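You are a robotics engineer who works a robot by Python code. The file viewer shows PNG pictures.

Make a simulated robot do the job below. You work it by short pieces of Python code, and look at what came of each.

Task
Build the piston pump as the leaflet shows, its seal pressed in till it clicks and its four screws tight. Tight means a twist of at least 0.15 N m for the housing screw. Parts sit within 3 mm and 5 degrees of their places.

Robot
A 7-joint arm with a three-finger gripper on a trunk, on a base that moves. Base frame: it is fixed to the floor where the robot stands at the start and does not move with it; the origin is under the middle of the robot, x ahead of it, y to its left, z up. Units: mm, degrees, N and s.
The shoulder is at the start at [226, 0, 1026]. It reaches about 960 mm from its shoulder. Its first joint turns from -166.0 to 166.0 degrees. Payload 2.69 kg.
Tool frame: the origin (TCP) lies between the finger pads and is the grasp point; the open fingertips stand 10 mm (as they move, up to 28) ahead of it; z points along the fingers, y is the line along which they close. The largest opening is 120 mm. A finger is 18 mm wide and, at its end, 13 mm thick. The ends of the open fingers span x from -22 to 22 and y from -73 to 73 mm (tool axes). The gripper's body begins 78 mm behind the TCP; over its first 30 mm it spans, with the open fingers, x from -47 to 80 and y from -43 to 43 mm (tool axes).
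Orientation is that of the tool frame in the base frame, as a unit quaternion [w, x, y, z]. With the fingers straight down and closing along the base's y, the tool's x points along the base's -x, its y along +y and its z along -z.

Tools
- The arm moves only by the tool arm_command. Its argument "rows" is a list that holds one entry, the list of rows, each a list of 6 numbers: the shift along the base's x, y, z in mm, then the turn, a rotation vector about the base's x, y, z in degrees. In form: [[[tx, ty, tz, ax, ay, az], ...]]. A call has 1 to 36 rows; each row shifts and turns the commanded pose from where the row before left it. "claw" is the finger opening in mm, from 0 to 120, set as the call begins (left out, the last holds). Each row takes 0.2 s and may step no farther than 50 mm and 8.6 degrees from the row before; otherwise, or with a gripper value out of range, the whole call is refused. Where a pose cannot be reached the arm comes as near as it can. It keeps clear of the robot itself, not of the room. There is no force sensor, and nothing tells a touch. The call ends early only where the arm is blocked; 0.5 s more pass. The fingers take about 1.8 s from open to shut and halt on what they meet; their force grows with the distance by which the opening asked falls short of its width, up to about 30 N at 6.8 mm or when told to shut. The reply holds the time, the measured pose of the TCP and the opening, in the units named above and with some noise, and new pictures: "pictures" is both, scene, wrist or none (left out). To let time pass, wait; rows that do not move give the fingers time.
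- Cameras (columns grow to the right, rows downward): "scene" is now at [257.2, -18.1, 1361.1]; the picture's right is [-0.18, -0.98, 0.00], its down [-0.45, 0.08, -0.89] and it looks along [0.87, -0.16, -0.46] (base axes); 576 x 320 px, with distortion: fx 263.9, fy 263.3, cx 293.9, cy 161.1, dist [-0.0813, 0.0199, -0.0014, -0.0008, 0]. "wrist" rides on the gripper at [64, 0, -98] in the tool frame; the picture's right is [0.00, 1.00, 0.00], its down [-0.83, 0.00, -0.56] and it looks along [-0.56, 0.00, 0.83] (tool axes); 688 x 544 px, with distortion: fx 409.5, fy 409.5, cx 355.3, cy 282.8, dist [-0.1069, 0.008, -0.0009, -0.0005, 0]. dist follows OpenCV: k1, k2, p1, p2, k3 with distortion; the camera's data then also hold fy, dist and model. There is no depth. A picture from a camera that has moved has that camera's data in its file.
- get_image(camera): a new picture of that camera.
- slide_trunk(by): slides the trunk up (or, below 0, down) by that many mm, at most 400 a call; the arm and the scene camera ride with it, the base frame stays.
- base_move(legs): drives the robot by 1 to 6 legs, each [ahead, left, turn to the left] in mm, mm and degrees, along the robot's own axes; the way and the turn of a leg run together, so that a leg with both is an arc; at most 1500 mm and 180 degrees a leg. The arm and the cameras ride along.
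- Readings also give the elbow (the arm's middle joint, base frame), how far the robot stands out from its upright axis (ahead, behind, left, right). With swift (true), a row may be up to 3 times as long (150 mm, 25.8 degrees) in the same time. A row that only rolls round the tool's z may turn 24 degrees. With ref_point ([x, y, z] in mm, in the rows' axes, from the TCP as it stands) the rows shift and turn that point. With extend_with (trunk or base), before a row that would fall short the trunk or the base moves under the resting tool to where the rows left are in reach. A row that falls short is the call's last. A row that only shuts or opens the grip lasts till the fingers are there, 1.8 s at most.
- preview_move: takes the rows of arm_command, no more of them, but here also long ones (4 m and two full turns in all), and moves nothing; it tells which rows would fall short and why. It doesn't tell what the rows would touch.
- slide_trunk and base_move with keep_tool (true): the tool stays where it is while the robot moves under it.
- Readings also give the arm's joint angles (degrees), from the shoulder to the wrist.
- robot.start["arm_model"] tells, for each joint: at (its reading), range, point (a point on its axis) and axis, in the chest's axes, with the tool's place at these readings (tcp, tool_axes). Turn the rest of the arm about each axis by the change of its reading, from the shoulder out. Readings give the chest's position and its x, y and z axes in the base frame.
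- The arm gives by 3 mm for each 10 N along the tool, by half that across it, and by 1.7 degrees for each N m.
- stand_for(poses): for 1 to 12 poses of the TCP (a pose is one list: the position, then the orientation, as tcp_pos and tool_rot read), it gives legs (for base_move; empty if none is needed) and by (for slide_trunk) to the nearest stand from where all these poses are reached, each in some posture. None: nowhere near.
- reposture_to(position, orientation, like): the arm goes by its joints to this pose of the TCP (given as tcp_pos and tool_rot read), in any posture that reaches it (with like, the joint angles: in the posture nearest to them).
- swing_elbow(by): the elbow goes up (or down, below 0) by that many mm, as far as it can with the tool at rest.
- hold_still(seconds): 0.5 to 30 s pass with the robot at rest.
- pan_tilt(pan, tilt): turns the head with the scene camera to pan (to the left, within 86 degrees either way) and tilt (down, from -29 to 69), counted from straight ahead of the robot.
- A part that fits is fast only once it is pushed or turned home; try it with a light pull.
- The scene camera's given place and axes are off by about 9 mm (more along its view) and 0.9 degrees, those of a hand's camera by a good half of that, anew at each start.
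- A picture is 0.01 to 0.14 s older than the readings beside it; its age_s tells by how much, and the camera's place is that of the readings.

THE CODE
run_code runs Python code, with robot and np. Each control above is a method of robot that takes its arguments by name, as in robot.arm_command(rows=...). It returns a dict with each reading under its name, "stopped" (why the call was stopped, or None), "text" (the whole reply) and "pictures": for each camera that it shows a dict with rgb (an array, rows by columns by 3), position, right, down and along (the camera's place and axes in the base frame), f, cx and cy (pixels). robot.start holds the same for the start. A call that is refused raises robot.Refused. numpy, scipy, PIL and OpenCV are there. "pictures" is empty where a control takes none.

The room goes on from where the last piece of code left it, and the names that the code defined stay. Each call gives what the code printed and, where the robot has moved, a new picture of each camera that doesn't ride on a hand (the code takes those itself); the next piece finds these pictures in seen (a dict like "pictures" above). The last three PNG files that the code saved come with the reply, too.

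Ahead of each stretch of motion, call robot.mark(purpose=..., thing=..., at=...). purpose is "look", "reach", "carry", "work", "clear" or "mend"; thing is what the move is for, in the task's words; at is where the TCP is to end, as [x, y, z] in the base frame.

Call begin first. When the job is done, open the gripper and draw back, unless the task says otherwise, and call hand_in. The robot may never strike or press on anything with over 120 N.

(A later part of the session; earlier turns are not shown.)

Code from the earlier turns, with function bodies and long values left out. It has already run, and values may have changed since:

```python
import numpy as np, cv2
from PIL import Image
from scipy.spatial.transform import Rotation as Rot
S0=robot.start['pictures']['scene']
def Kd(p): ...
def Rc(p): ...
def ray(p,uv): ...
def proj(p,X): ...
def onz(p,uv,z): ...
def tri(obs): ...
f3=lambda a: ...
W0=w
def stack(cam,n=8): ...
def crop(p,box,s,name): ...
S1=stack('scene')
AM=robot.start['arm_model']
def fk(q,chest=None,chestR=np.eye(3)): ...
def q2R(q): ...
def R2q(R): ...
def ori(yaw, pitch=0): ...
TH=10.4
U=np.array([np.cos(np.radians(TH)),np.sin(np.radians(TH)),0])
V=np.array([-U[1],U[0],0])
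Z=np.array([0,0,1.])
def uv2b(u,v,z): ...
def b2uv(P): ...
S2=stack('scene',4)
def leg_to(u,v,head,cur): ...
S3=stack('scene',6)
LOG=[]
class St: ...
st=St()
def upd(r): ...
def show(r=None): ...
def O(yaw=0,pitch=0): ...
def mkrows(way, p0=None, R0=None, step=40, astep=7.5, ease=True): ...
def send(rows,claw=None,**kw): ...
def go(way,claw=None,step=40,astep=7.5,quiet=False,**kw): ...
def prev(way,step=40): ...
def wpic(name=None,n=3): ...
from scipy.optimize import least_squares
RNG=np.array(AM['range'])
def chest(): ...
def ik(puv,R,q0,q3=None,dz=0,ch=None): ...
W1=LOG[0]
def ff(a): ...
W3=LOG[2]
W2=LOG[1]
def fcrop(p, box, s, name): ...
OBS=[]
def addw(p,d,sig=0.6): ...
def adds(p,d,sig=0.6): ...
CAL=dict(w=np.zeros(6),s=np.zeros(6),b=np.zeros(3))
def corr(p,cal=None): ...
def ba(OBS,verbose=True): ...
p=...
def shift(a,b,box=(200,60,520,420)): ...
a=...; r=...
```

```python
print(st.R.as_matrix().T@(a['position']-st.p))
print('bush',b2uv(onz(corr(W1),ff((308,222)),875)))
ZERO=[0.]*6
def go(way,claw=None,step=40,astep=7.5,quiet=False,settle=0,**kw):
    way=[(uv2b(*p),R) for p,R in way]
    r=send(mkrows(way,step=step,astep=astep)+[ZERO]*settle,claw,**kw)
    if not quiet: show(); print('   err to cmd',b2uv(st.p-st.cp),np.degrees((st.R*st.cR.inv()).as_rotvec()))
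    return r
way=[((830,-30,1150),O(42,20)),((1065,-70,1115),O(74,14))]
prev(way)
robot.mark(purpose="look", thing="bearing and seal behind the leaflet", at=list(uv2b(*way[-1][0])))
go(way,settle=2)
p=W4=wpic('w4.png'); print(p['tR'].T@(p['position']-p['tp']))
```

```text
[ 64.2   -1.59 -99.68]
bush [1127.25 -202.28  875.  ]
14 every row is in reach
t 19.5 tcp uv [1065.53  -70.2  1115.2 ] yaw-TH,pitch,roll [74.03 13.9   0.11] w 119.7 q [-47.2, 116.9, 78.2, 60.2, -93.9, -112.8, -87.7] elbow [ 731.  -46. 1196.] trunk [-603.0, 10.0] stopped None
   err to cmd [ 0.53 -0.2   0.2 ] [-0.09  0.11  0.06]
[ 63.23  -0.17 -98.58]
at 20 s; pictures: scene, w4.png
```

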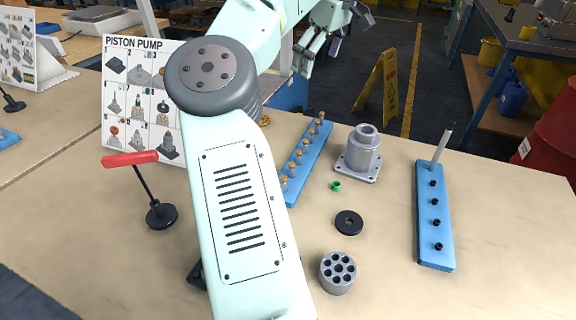

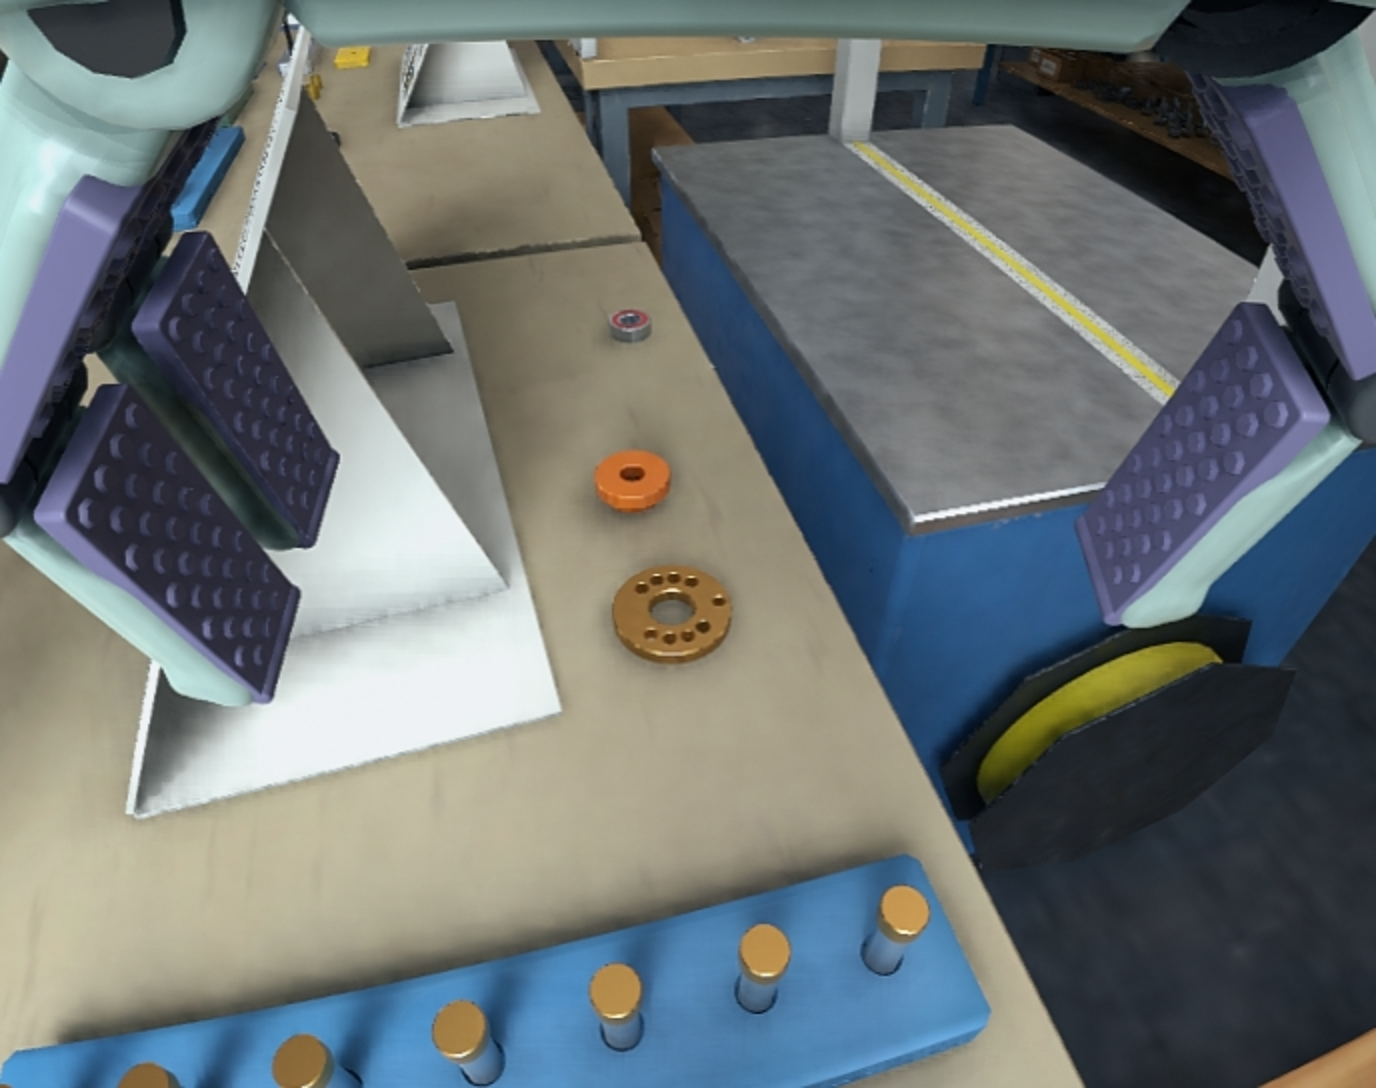

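```python
addw(W4,dict(p7=(905,909),p6=(765,950),p5=(616,990),p4=(460,1027),p3=(302,1062),lBR=(131,815),vp=(672,607),foot=(562,713)))
adds(S3,dict(vp=(782,357),foot=(793,406)))
PT=ba(OBS)
c=corr(W4)
for n,a,z in [('valve',(672,607),882),('seal',(632,473),893),('bearing',(630,319),886),('foot far',(456,302),878),('table back L',(641,240),876),('table back',(1083,1087),876),('rib1',(507,590),878),('rib2',(452,351),878)]:
    print(n,b2uv(onz(c,ff(a),z)))
for z in (700,750,800): print('cart',z,b2uv(onz(c,ff((914,522)),z)),b2uv(onz(c,ff((655,150)),z)))
print(tri([(c,ff((914,522))),(corr(W2),ff((297,305)))])[0]@np.c_[U,V,Z])
print(tri([(c,ff((914,522))),(corr(S3),f3((790,313)))])[0]@np.c_[U,V,Z])
```

```text
{'w': array([ 3.65,  0.5 ,  0.78,  0.25,  0.85, -0.09]), 's': array([ 2.61,  2.7 , -2.87, -0.32,  1.3 ,  0.93]), 'b': array([ 0.58, -0.86,  0.06])} [1.77 1.53 0.99 0.18 0.21 0.09 1.55 2.   0.95 0.14 0.12 0.05 1.17 1.73 0.11]
rms 0.4061410781128189
T [ 707.1  148.8 1045.8] [1.6 2.4 2.5]
b_fl [711.8 -30.9 919.5] [1.8 1.4 2.9]
b_fr [ 709.5 -112.6  919.3] [1.8 1.1 2.8]
b_nl [629.2 -28.9 920.4] [1.4 1.4 2.9]
b_nr [ 627.7 -110.6  919.6] [1.4 1.2 2.8]
bh [669.7 -70.9 919.3] [1.6 1.2 2.8]
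blk [ 713.  -224.6  920.2] [0.7 0.9 1.8]
foot [1045.9   71.3  878.1] [0.8 1.7 3. ]
hh_nl [ 982.7 -161.4  888.3] [3.7 1.7 5.8]
hh_nr [ 975.2 -242.9  886.6] [1.2 0.9 2.3]
hh_r [1014.  -251.4  888.6] [1.3 0.9 2.3]
htop [1031.7 -206.6  982. ] [1.9 1.3 2.3]
lBL [832.1 479.3 885.4] [1.8 4.2 4.3]
lBR [854.5  61.3 881.5] [0.6 0.6 1.8]
lTL [ 984.3  489.4 1143. ] [4.1 6.  2.1]
lTR [1003.9   69.5 1142.8] [4.3 2.7 2.4]
p1 [858.7 -67.6 934.4] [0.8 1.1 2.3]
p2 [903.6 -69.  936. ] [1.7 2.2 4.1]
p3 [950.5 -69.2 935.6] [0.7 0.5 2. ]
p4 [996.5 -69.4 935.1] [0.8 0.5 2. ]
p5 [1042.9  -69.9  934.9] [0.9 0.6 2.1]
p6 [1089.5  -70.4  934.8] [1.  0.7 2.3]
p7 [1136.5  -70.6  934.4] [1.2 0.8 2.4]
sc1 [ 825.4 -390.1  905.7] [0.9 0.7 1.6]
sc2 [ 881.7 -386.8  905.2] [0.9 0.7 1.7]
sc3 [ 937.6 -383.4  904.7] [1.  0.8 1.8]
sc4 [ 993.1 -380.3  903.8] [1.4 0.8 2. ]
spr [ 923.5 -170.6  891.6] [1.3 0.9 2.6]
sw [ 835.4 -221.   884.6] [0.9 0.8 2.2]
vp [1110.2  114.6  885.1] [0.9 2.2 3.2]
valve [1110.93  117.29  882.  ]
seal [1113.19  214.37  893.  ]
bearing [1156.24  406.93  886.  ]
foot far [1026.75  492.    878.  ]
table back L [1204.55  571.96  876.  ]
table back [1190.53 -129.96  876.  ]
rib1 [1030.77  155.1   878.  ]
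rib2 [1018.59  412.11  878.  ]
cart 700 [1388.68  312.    700.  ] [1416.88 1361.86  700.  ]
cart 750 [1353.42  265.36  750.  ] [1378.77 1209.29  750.  ]
cart 800 [1318.16  218.73  800.  ] [1340.66 1056.73  800.  ]
[1320.79  221.1   795.56]
[1311.75  209.87  808.53]
at 20 s; pictures: none, as the robot has not moved
```

```python
def floorpts(p,fn,d):
    c=corr(p)
    for k,(a,z) in d.items(): print(k,b2uv(onz(c,fn(a),z)).round())
floorpts(W2,ff,{'sign foot L':((692,254),0),'sign foot near':((811,291),0),'sign foot R':((848,248),0),'bench leg':((1067,337),0),'yellow line':((882,380),0),'table back':((1130,416),877),'table back2':((300,323),877)})
floorpts(W1,ff,{'sign near':((613,166),0),'table BR':((1033,186),877),'barrel base':((1110,365),0),'post base':((1335,705),0),'post base2':((1315,665),0),'table R':((1318,1087),877),'wall base':((1166,292),0)})
floorpts(W4,ff,{'chock':((975,862),0),'chock2':((1250,800),0),'chock3':((1150,858),0),'orange thing':((1330,1070),0)})
floorpts(S3,f3,{'sign L':((1057,338),0),'sign near':((1153,385),0),'sign R':((1196,348),0),'bench leg':((1383,448),0),'table front':((247,958),877),'table front2':((2,788),877)})
floorpts(W0|{'base':0},lambda a:a,{'leg':((341,155),0),'post':((130,355),0),'corner':((249,416),877)})
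c=corr(W1)
for z in (800,880): print('barrel top',z,[b2uv(onz(c,ff(a),z)).round() for a in ((1030,60),(1090,125),(1200,140))])
c=corr(S0)
for z in (800,880): print('barrel top S0',z,[b2uv(onz(c,f3(a),z)).round() for a in ((978,300),(1055,322),(1130,303),(1050,283))])
# overhead map of the floor from all views
def ortho(p,z,ur,vr,s):
    us=np.arange(ur[1],ur[0],-s);vs=np.arange(vr[1],vr[0],-s);UU,VV=np.meshgrid(us,vs,indexing='ij')
    X=UU[...,None]*U+VV[...,None]*V+z*Z; c=corr(p)
    Y=(X-c['position'])@Rc(c); n=Y[...,:2]/np.maximum(Y[...,2:],1e-6); r2=(n**2).sum(-1); K,d=Kd(c)
    k=1+d[0]*r2+d[1]*r2**2; x,y=n[...,0],n[...,1]
    mx=K[0,0]*(x*k+2*d[2]*x*y+d[3]*(r2+2*x*x))+K[0,2]; my=K[1,1]*(y*k+d[2]*(r2+2*y*y)+2*d[3]*x*y)+K[1,2]
    bad=(Y[...,2]<=0)|(r2>2.2); mx[bad]=-10
    return cv2.remap(p['rgb'],mx.astype(np.float32),my.astype(np.float32),cv2.INTER_CUBIC)
```

```text
sign foot L [2692.   22.    0.]
sign foot near [2567. -300.    0.]
sign foot R [2786. -395.    0.]
bench leg [2483. -935.    0.]
yellow line [2244. -472.    0.]
table back [1178. -441.  877.]
table back2 [1195.  126.  877.]
sign near [2558. -304.    0.]
table BR [1172. -733.  877.]
barrel base [ 1859. -1400.     0.]
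post base [ 1090. -1583.     0.]
post base2 [ 1164. -1574.     0.]
table R [ 609. -720.  877.]
wall base [ 2105. -1619.     0.]
chock [1619.  248.    0.]
chock2 [2118.  198.    0.]
chock3 [1887.  169.    0.]
orange thing [1946. -183.    0.]
sign L [2718.   20.    0.]
sign near [2567. -298.    0.]
sign R [2826. -405.    0.]
bench leg [2502. -936.    0.]
table front [495. 136. 877.]
table front2 [502. 372. 877.]
leg [ 520. -661.    0.]
post [ 1111. -1586.     0.]
corner [ 475. -713.  877.]
barrel top 800 [array([1533., -856.,  800.]), array([1402., -883.,  800.]), array([1389., -998.,  800.])]
barrel top 880 [array([1366., -784.,  880.]), array([1259., -805.,  880.]), array([1248., -898.,  880.])]
barrel top S0 800 [array([ 2159., -1123.,   800.]), array([ 1893., -1201.,   800.]), array([ 1978., -1501.,   800.]), array([ 2258., -1421.,   800.])]
barrel top S0 880 [array([1886., -972.,  880.]), array([ 1658., -1039.,   880.]), array([ 1731., -1296.,   880.]), array([ 1970., -1228.,   880.])]
at 20 s; pictures: none, as the robot has not moved
```

```python
way=[((1150,-170,1070),O(20,8))]; way2=[((1160,-290,1075),O(-48,12))]
prev(way+way2)
robot.mark(purpose="look", thing="floor behind the bench", at=list(uv2b(*way2[-1][0])))
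go(way,settle=1)
W5=wpic('w5.png')
go(way2,settle=1)
W6=wpic('w6.png')
```

```text
18 every row is in reach
t 21.9 tcp uv [1149.38 -167.84 1070.9 ] yaw-TH,pitch,roll [20.02  8.04  0.31] w 119.7 q [-30.8, 110.6, 77.8, 45.2, -91.6, -106.4, -35.8] elbow [ 792. -112. 1158.] trunk [-603.0, 10.0] stopped None
   err to cmd [-0.62  2.16  0.9 ] [0.29 0.12 0.06]
t 24.4 tcp uv [1160.79 -287.97 1075.5 ] yaw-TH,pitch,roll [-48.17  11.8   -0.09] w 119.7 q [-22.3, 109.1, 73.7, 42.3, -96.8, -104.1, 23.8] elbow [ 815. -158. 1156.] trunk [-603.0, 10.0] stopped None
   err to cmd [0.79 2.03 0.5 ] [ 0.05  0.21 -0.19]
at 24 s; pictures: scene, w5.png, w6.png
```

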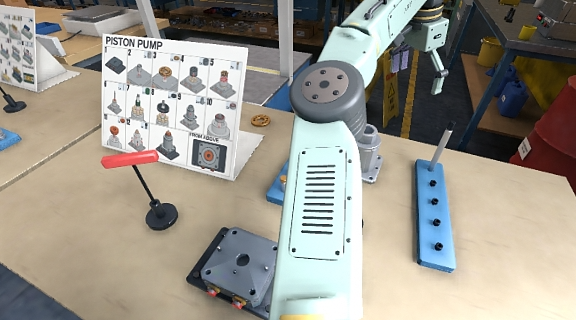

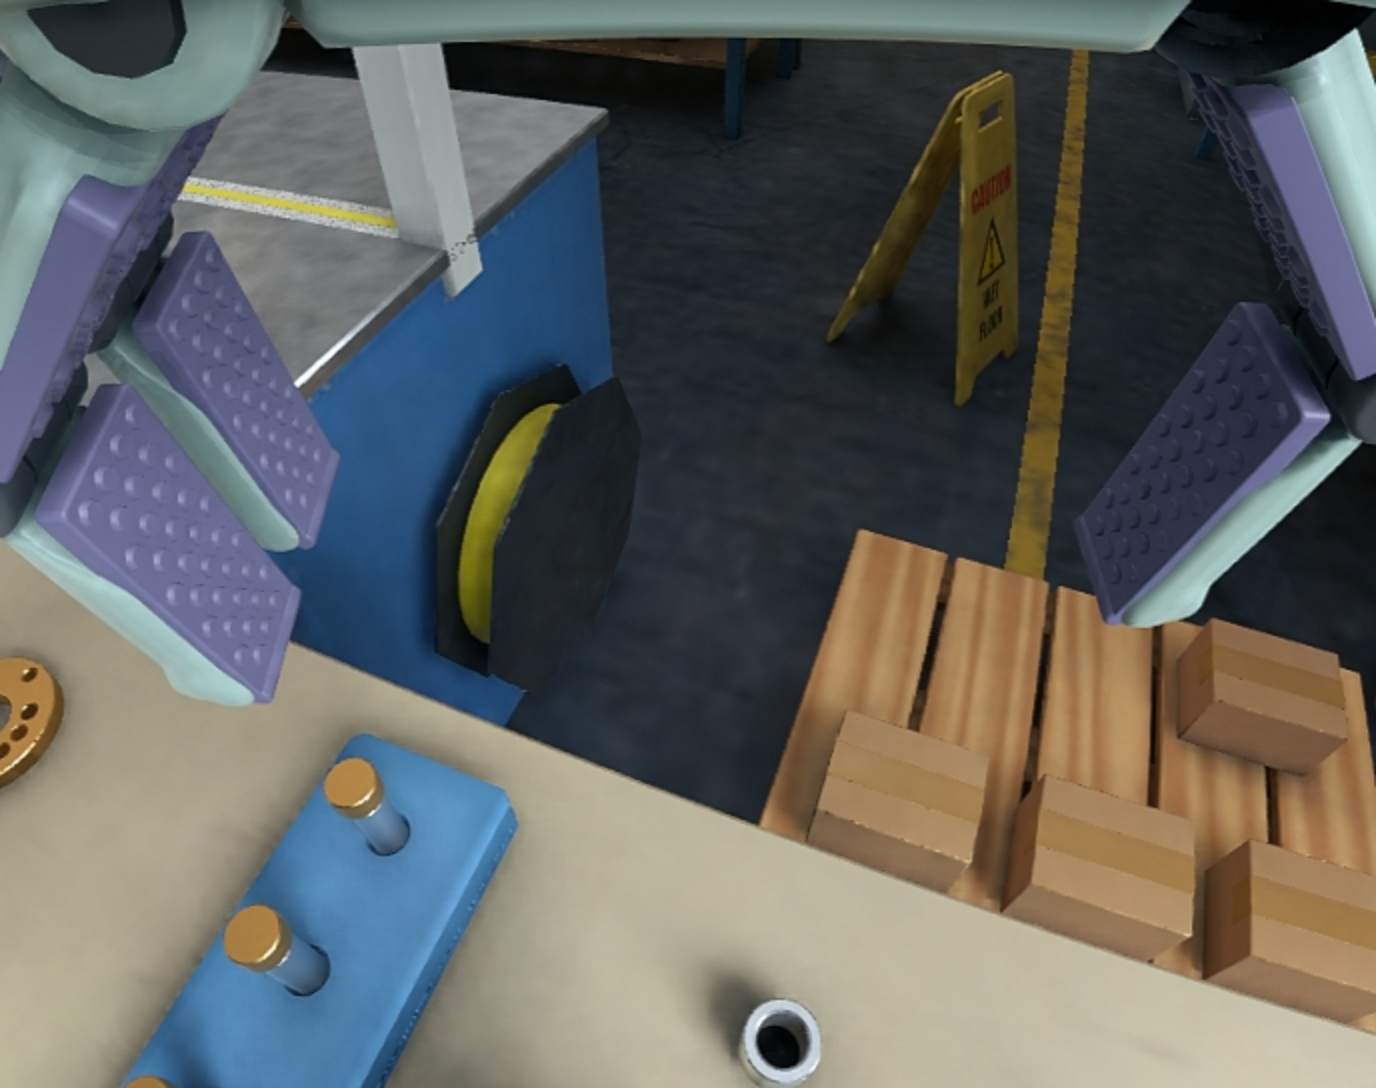

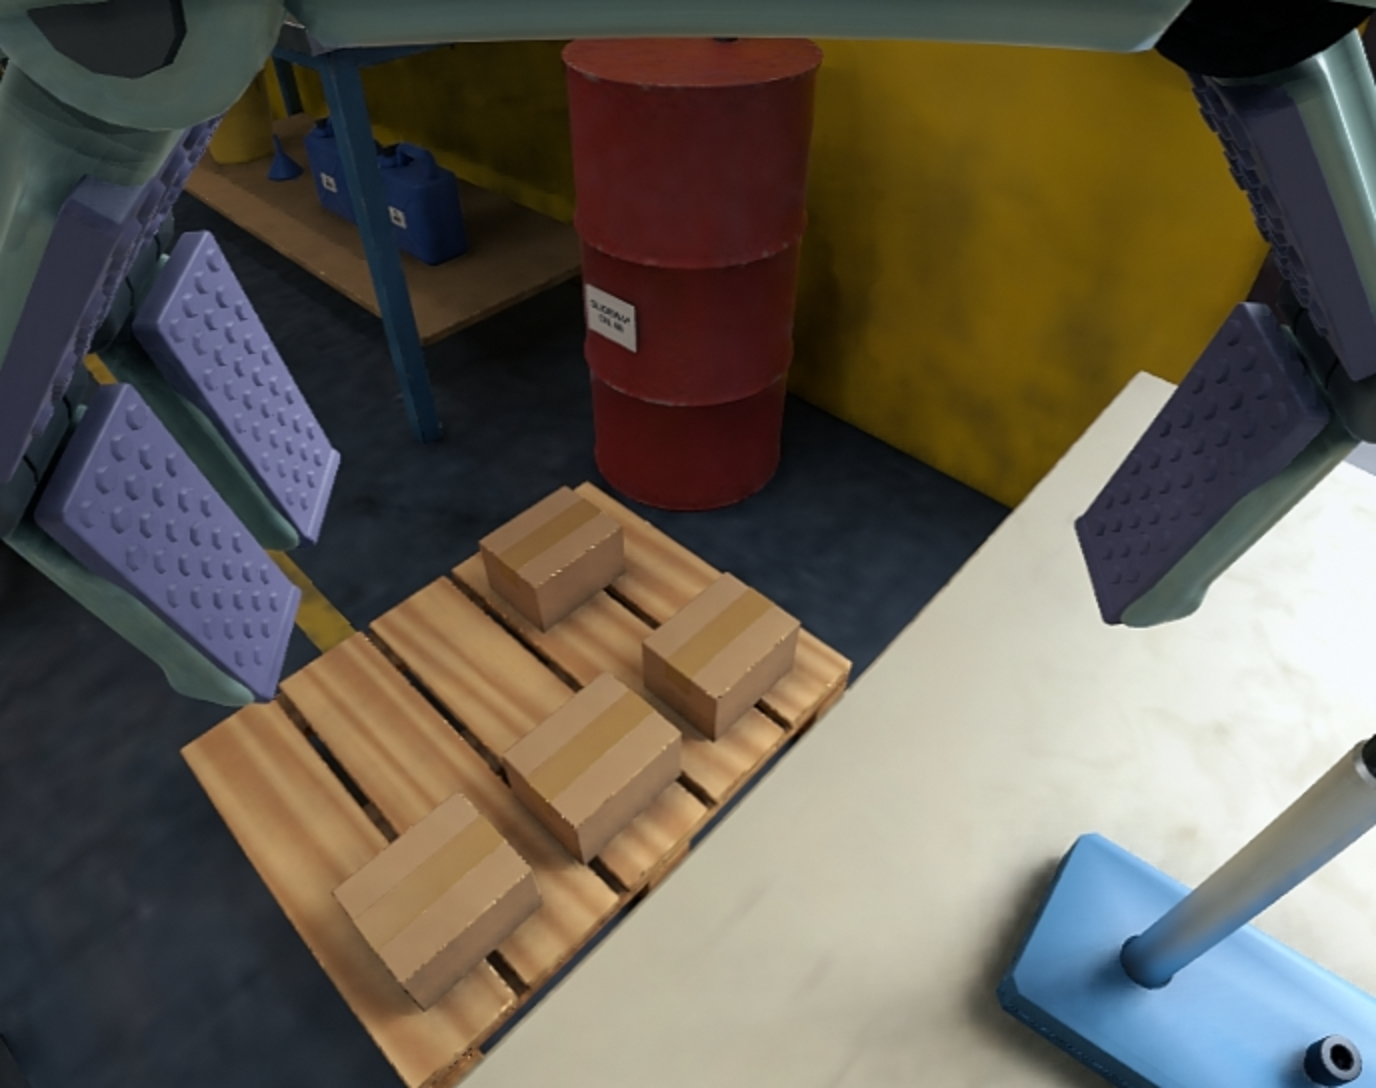

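```python
addw(W5,dict(p7=(352,783),p6=(253,933),bush=(782,1036),lcart=(297,387)))
addw(W6,dict(sc4=(1335,1056)))
addw(W1,dict(bush=(301,198)))
S4=stack('scene',4);S4['cam']='s'
def drawarm(p,q,name,s=3,radii=(50,)):
    im=np.array(Image.fromarray(p['rgb']).resize((576*s,320*s),Image.LANCZOS)); c=corr(p)
    t,T,pts=fk(q,*chest())
    L=np.vstack([pts[1:],t]); uv=(proj(c,L)+.5)*s-.5
    for i,(a,X) in enumerate(zip(uv,L)):
        d=(X-c['position'])@c['along']
        if d>50:
            cv2.circle(im,tuple(int(v) for v in a),4,(255,0,0),-1)
            for r_ in radii: cv2.circle(im,tuple(int(v) for v in a),int(r_*264*s/d),(255,0,255),1)
    Image.fromarray(im).save(name)
drawarm(S4,st.q,'a.png')
S0c=dict(S0)
im=np.array(Image.fromarray(S0['rgb']).resize((1728,960),Image.LANCZOS)); c=corr(S0)
t,T,pts=fk(AM['at'],np.array([126.,0,1026]),np.eye(3))
for X in list(pts[2:6])+[(pts[3]+pts[2])/2,(pts[4]+pts[5])/2]:
    a=(proj(c,X)+.5)*3-.5; d=(X-c['position'])@c['along']
    if d>50: cv2.circle(im,tuple(int(v) for v in a),4,(255,0,0),-1);cv2.circle(im,tuple(int(v) for v in a),int(50*264*3/d),(255,0,255),1)
Image.fromarray(im).save('b.png')
for z in (150,200,250,300): print(z,b2uv(onz(corr(W0|{'base':0}),(356,211),z)),b2uv(onz(corr(W0|{'base':0}),(687,171),z)),b2uv(onz(corr(S2),f3((585,428)),z)),b2uv(onz(corr(S2),f3((850,488)),z)),b2uv(onz(corr(S2),f3((210,352)),z)))
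print('legs',[b2uv(onz(corr(S2),f3(a),0)) for a in ((608,521),(617,500),(533,508),(545,495))])
for n,a,z in [('nb leaflet BR',(208,332),877),('nb rack R',(200,482),877),('nb rack2 R',(98,558),877),('nb keystand',(167,378),880),('nb front',(2,625),877),('seam',(182,662),877)]:
    print(n,b2uv(onz(corr(S1),f3(a),z)))
```

```text
150 [ 622.91 -639.32  150.  ] [642.25 217.63 150.  ] [654.6  530.88 150.  ] [633.05  91.55 150.  ] [ 671.6  1232.61  150.  ]
200 [ 601.24 -636.19  200.  ] [619.56 175.53 200.  ] [635.3  506.95 200.  ] [614.69  86.71 200.  ] [ 651.56 1178.21  200.  ]
250 [ 579.57 -633.06  250.  ] [596.87 133.44 250.  ] [616.   483.03 250.  ] [596.32  81.87 250.  ] [ 631.53 1123.8   250.  ]
300 [ 557.91 -629.93  300.  ] [574.19  91.34 300.  ] [596.7  459.11 300.  ] [577.96  77.03 300.  ] [ 611.49 1069.4   300.  ]
legs [array([549.18, 506.94,   0.  ]), array([589.52, 502.95,   0.  ]), array([546.95, 645.17,   0.  ]), array([574.27, 632.11,   0.  ])]
nb leaflet BR [ 989.45 1041.2   877.  ]
nb rack R [706.85 763.91 877.  ]
nb rack2 R [593.73 764.32 877.  ]
nb keystand [871.83 982.12 880.  ]
nb front [511.24 768.69 877.  ]
seam [510.46 582.77 877.  ]
at 24 s; pictures: a.png, b.png
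```

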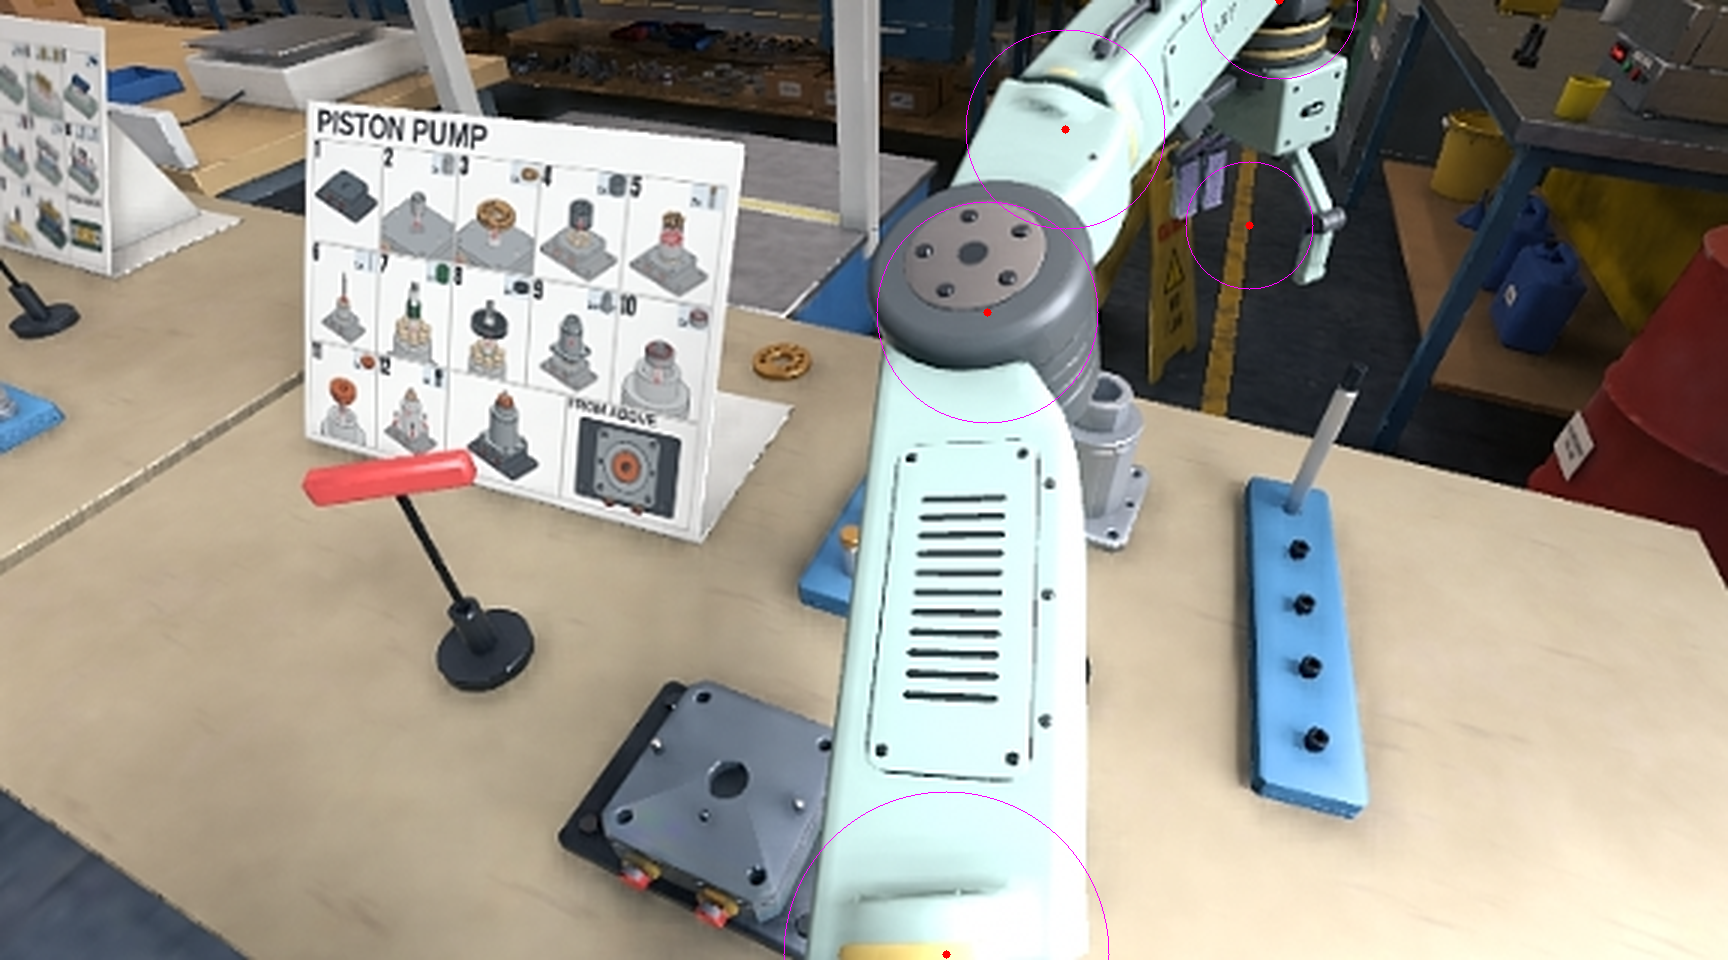

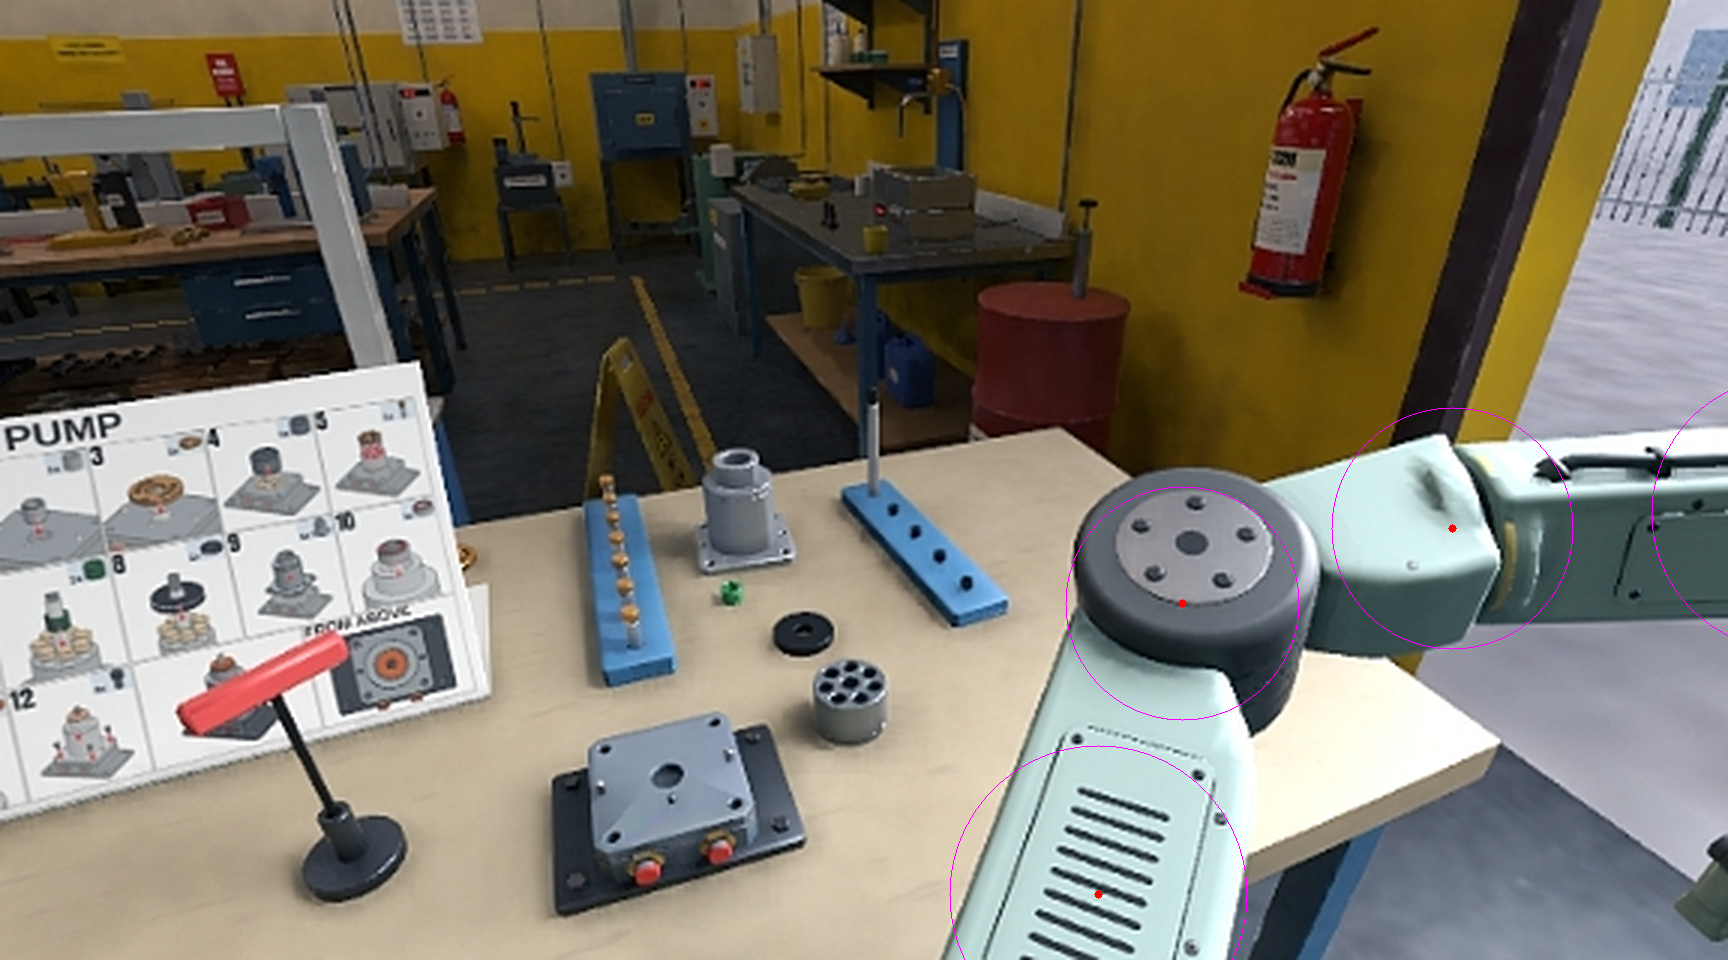

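```python
PT=ba(OBS,False); print(CAL); 
for k in ('lTR','lBR','lTL','lBL','bush','p7','bh'): print(k,b2uv(PT[k]))
LF={k:b2uv(PT[k]) for k in ('lTR','lBR','lTL','lBL')}
def segpts(a,b,n): return np.linspace(np.array(a,float),np.array(b,float),n)
LP=np.vstack([segpts(LF['lTR'],LF['lBR'],40),segpts(LF['lTL'],LF['lBL'],40),segpts(LF['lTR'],LF['lTL'],50),segpts((985,150,1115),(1031,155,878),25),segpts((972,410,1115),(1019,412,878),25)])
MUV=np.stack([U,V,Z]) # base->uv
def armcaps(q,ch):
    t,T,pts=fk(q,*ch); t=MUV@t;T=MUV@T;pts=pts@MUV.T
    d=(pts[2]-pts[1])/np.linalg.norm(pts[2]-pts[1])
    return [(pts[1],pts[1]+d*300,48),(pts[3],pts[3],68),(pts[3],pts[4],48),(pts[4],pts[5],44),(pts[5],pts[5],52),(pts[5],t-T[:,2]*100,52),(t+T@[60,0,-100],t+T@[60,0,-100],40)]
def segd(a,b,P):
    ab=b-a; s=np.clip((P-a)@ab/max(ab@ab,1e-9),0,1); return np.linalg.norm(P-a-s[:,None]*ab,axis=1)
def clear(q,ch=None,P=None):
    ch=ch or chest(); P=LP if P is None else P
    return np.array([segd(a,b,P).min()-r for a,b,r in armcaps(q,ch)])
def chest_at(u,v,h,z=1026.5):
    R=Rot.from_euler('z',TH+h,degrees=True).as_matrix(); return uv2b(u,v,z)+R@[125.5,0,0],R
from scipy.optimize import minimize
def best(target,q0,b0,umax,vfix=None,margin=10,legs=((530,520),(530,660)),zc=1026.5):
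    def un(x): return x[:7],chest_at(x[7]*10,x[8]*10,x[9],zc)
    def tipT(x):
        q,ch=un(x); t,T,_=fk(q,*ch); return MUV@(t+T[:,2]*24),MUV@T
    cons=[dict(type='eq',fun=lambda x:(tipT(x)[0]-target)/10),dict(type='ineq',fun=lambda x:(clear(*un(x))-margin)/10),
          dict(type='ineq',fun=lambda x:np.array([np.hypot(x[7]*10-a,x[8]*10-b)-335 for a,b in legs])/10)]
    bnd=[tuple(r_+np.array([2,-2])) for r_ in RNG]+[(0,umax/10),(vfix/10,vfix/10) if vfix is not None else (-50,120),(-40,40) if vfix is None else (0,0)]
    bnd[3]=(25,145)
    s=minimize(lambda x:(1+tipT(x)[1][2,2])*100,np.r_[q0,b0[0]/10,b0[1]/10,b0[2]],constraints=cons,bounds=bnd,method='SLSQP',options=dict(maxiter=300))
    x=s.x; t,T=tipT(x); z=T[:,2]
    print(s.success,'lean',np.degrees(np.arccos(-z[2])).round(1),'dir',np.degrees(np.arctan2(z[1],z[0])).round(),'q',x[:7].round(),'base',(x[7:]*[10,10,1]).round(),'clr',clear(*un(x)).round(),'elbow',armcaps(*un(x))[1][0].round())
    return x
for um in (263,283):
  for nm,tg in (('valve',(1111,116,880)),('seal',(1113,214,884))):
    print(um,nm)
    best(np.array(tg),[0,100,-90,50,90,-70,0],(um,-200,0),um)
    best(np.array(tg),[0,100,-90,50,90,-70,0],(um,-256,0),um,vfix=-256)
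for um in (210,283,305):
    best(np.array((1156,407,880)),[0,100,90,50,-90,-70,0],(um,850,0),um)
```

```text
{'w': array([ 6.45, -0.09,  0.54, -0.  ,  0.57, -0.2 ]), 's': array([ 1.88,  2.38, -2.97, -0.24,  1.32,  0.92]), 'b': array([-0.39, -0.25,  0.04])}
lTR [1004.9    70.64 1143.69]
lBR [854.72  62.12 882.04]
lTL [ 985.92  492.23 1143.55]
lBL [833.02 480.21 885.87]
bush [1120.84 -204.91  900.9 ]
p7 [1132.15  -70.97  939.19]
bh [670.45 -69.85 919.35]
263 valve
code23:30: RuntimeWarning: invalid value encountered in arccos
  print(s.success,'lean',np.degrees(np.arccos(-z[2])).round(1),'dir',np.degrees(np.arctan2(z[1],z[0])).round(),'q',x[:7].round(),'base',(x[7:]*[10,10,1]).round(),'clr',clear(*un(x)).round(),'elbow',armcaps(*un(x))[1][0].round())
True lean nan dir 104.0 q [   4.   96.  -80.   54.   89. -101.   -0.] base [ 263. -110.   -2.] clr [213. 145.  84.  10.  56.  56.  63.] elbow [ 847. -122. 1070.]
True lean 4.7 dir 73.0 q [ -18.   93.  -63.   25.   69. -100.   -1.] base [ 263. -256.    0.] clr [224. 148.  86.  10.  49.  49.  63.] elbow [ 818. -113. 1064.]
263 seal
True lean 17.7 dir 98.0 q [   5.   84.  -57.   54.   79. -102.   -0.] base [263. -67.  -0.] clr [146.  81.  35.  10.  70.  60.  29.] elbow [ 850.  -67. 1010.]
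True lean 24.9 dir 82.0 q [-18.  91. -63.  29.  81. -84.  -0.] base [ 263. -256.    0.] clr [223. 146.  82.  10.  45.  44.  19.] elbow [ 822. -117. 1048.]
283 valve
True lean nan dir -169.0 q [ -0. 101. -92.  50. 100. -96.  -0.] base [ 283. -187.    1.] clr [237. 164.  98.  13.  56.  56.  66.] elbow [ 861. -142. 1096.]
True lean 0.8 dir 80.0 q [ -18.   93.  -64.   29.   69. -104.   -0.] base [ 283. -256.    0.] clr [215. 139.  77.  10.  55.  55.  62.] elbow [ 839. -114. 1060.]
283 seal
True lean 12.9 dir 102.0 q [   5.   83.  -55.   58.   75. -107.   -0.] base [283. -60.   0.] clr [128.  65.  25.  10.  72.  64.  32.] elbow [ 869.  -60. 1001.]
True lean 21.3 dir 85.0 q [-18.  91. -64.  32.  81. -87.  -0.] base [ 283. -256.    0.] clr [214. 137.  75.  10.  51.  49.  24.] elbow [ 841. -116. 1050.]
True lean 16.7 dir -59.0 q [ -5.  90.  63.  35. -76. -91.  -0.] base [202. 590.   1.] clr [168.  96.  44.  10.  79.  79.  60.] elbow [ 789.  598. 1045.]
True lean 13.5 dir -36.0 q [ -9.  92.  59.  25. -61. -91.  -1.] base [283. 886. -27.] clr [198. 121.  59.  10.  67.  67.  61.] elbow [ 816.  645. 1058.]
True lean 11.6 dir -31.0 q [-12.  94.  69.  25. -70. -91.  -1.] base [305. 908. -30.] clr [199. 120.  58.  10.  71.  71.  63.] elbow [ 828.  648. 1066.]
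at 24 s; pictures: none, as the robot has not moved
```

```python
for p in LOG:
    t,T,_=fk(p['q'],*chest()); print(p['tR'].T@(p['position']-p['tp']), np.degrees(Rot.from_matrix(p['tR'].T@Rc(p)).as_rotvec()), T.T@(p['position']-t),T.T@(p['tp']-t))
for P,R in [((1150,-215,1040),O(75,0)),((1121,-205,920),O(75,0)),((1121,-205,920),O(90,0)),((670,-70,960),O(0,0)),((670,-70,960),O(45,0)),((670,-70,960),O(90,0))]:
    for q3 in (-100,-80,-60):
        q,e,el=ik(P,R,[0,110,q3,60,90,-100,0],q3); print(P,q.round(),round(e,1),el.round())
```

```text
[ 63.72  -2.63 -98.35] [-26.52 -26.35  86.83] [ 64.61  -2.33 -97.34] [ 0.92 -0.17  1.04]
[ 63.87  -2.07 -97.41] [-26.49 -26.35  86.8 ] [ 64.49  -2.4  -96.48] [ 0.57 -0.29  0.89]
[ 65.35  -0.69 -99.45] [-26.48 -26.38  86.98] [ 65.83  -0.68 -98.06] [0.6  0.28 1.47]
[ 63.23  -0.17 -98.58] [-26.61 -26.29  86.76] [ 65.67  -0.46 -97.73] [ 2.6  -0.58  0.95]
[ 65.35  -0.4  -96.7 ] [-26.34 -26.55  86.89] [ 65.82   0.02 -96.21] [0.61 0.92 0.58]
[ 63.28  -1.04 -97.09] [-26.58 -26.33  86.95] [ 63.36  -0.56 -96.36] [0.18 0.66 0.79]
(1150, -215, 1040) [  16.  115. -100.   36.  113. -104.  -54.] 0.0 [ 816. -311. 1173.]
(1150, -215, 1040) [  16.  108.  -80.   36.   93. -111.  -52.] 0.0 [ 826. -313. 1147.]
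(1150, -215, 1040) [  15.  103.  -65.   38.   78. -115.  -52.] 3.1 [ 833. -314. 1125.]
(1121, -205, 920) [  28.  110. -100.   65.  112.  -90.  -40.] 0.0 [ 807. -385. 1143.]
(1121, -205, 920) [  28.   97.  -80.   65.   92. -102.  -37.] 0.0 [ 821. -392. 1079.]
(1121, -205, 920) [  24.   85.  -60.   65.   72. -115.  -39.] 0.0 [ 832. -372. 1016.]
(1121, -205, 920) [  28.  110. -100.   65.  112.  -90.  -55.] 0.0 [ 807. -385. 1143.]
(1121, -205, 920) [  28.   97.  -80.   65.   92. -102.  -52.] 0.0 [ 821. -392. 1079.]
(1121, -205, 920) [  24.   85.  -60.   65.   72. -115.  -54.] 0.0 [ 832. -372. 1016.]
(670, -70, 960) [ 39. 124. -66. 139. 131. -79. 103.] 10.0 [ 736. -414. 1241.]
(670, -70, 960) [ 41. 124. -64. 140. 131. -79. 103.] 4.7 [ 732. -419. 1241.]
(670, -70, 960) [ 31. 106. -60. 141. 123. -96. 116.] 0.0 [ 800. -403. 1141.]
(670, -70, 960) [ 39. 124. -66. 139. 131. -79.  58.] 10.0 [ 736. -414. 1241.]
(670, -70, 960) [ 41. 124. -64. 140. 131. -79.  58.] 4.7 [ 732. -419. 1241.]
(670, -70, 960) [ 31. 106. -60. 141. 123. -96.  71.] 0.0 [ 800. -403. 1141.]
(670, -70, 960) [ 39. 124. -66. 139. 131. -79.  13.] 10.0 [ 736. -414. 1241.]
(670, -70, 960) [ 41. 124. -64. 140. 131. -79.  13.] 4.7 [ 732. -420. 1241.]
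(670, -70, 960) [ 31. 106. -60. 141. 123. -96.  26.] 0.0 [ 800. -403. 1141.]
at 24 s; pictures: none, as the robot has not moved
```

```python
def wpic(name=None,n=3):
    p=stack('wrist',n); p['tp']=st.p.copy(); p['tR']=st.R.as_matrix(); p['w']=st.w; p['q']=st.q.copy(); p['t']=st.r['t']; p['id']=len(LOG)
    p['cp']=st.cp.copy(); p['cR']=st.cR.as_matrix(); p['ch']=chest()
    LOG.append(p)
    if name: Image.fromarray(p['rgb'][::-1,::-1]).resize((1376,1088),Image.BICUBIC).save(name)
    return p
def repost(P,R,like):
    r=robot.reposture_to(position=[float(v) for v in uv2b(*P)],orientation=R2q(R),like=[float(v) for v in like]); upd(r)
    st.cp=uv2b(*P); st.cR=R; show(); print('   err to cmd',b2uv(st.p-st.cp),np.degrees((st.R*st.cR.inv()).as_rotvec()))
    if r['stopped']: print(r['text']); st.cp=st.p.copy(); st.cR=st.R
P=(1135,-215,1040);R=O(80,0)
q,e,el=ik(P,R,[16,112,-95,38,108,-105,-53],-90);print(q,e,el)
robot.mark(purpose="reach", thing="bush", at=list(uv2b(1121,-205,915)))
try:
    repost(P,R,q)
    upd(robot.hold_still(seconds=0.5)); show()
    W7=wpic('w7.png')
except robot.Refused as ex: print('refused',ex)
```

```text
[  20.78  112.81  -90.     44.89  106.53 -105.94  -53.25] 7.0861642366622174e-06 [ 813.07 -339.37 1166.92]
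t 30.1 tcp uv [1135.01 -216.24 1040.6 ] yaw-TH,pitch,roll [80.17 -0.   -0.16] w 119.7 q [20.6, 114.2, -93.3, 44.6, 109.5, -104.6, -54.0] elbow [ 811. -340. 1172.] trunk [-603.0, 10.0] stopped None
   err to cmd [ 0.01 -1.24  0.6 ] [ 0.   -0.16  0.17]
t 30.6 tcp uv [1135.05 -216.05 1040.7 ] yaw-TH,pitch,roll [80.17 -0.   -0.16] w 119.7 q [20.6, 114.2, -93.2, 44.6, 109.5, -104.7, -54.0] elbow [ 811. -340. 1172.] trunk [-603.0, 10.0] stopped None
at 31 s; pictures: scene, w7.png
```

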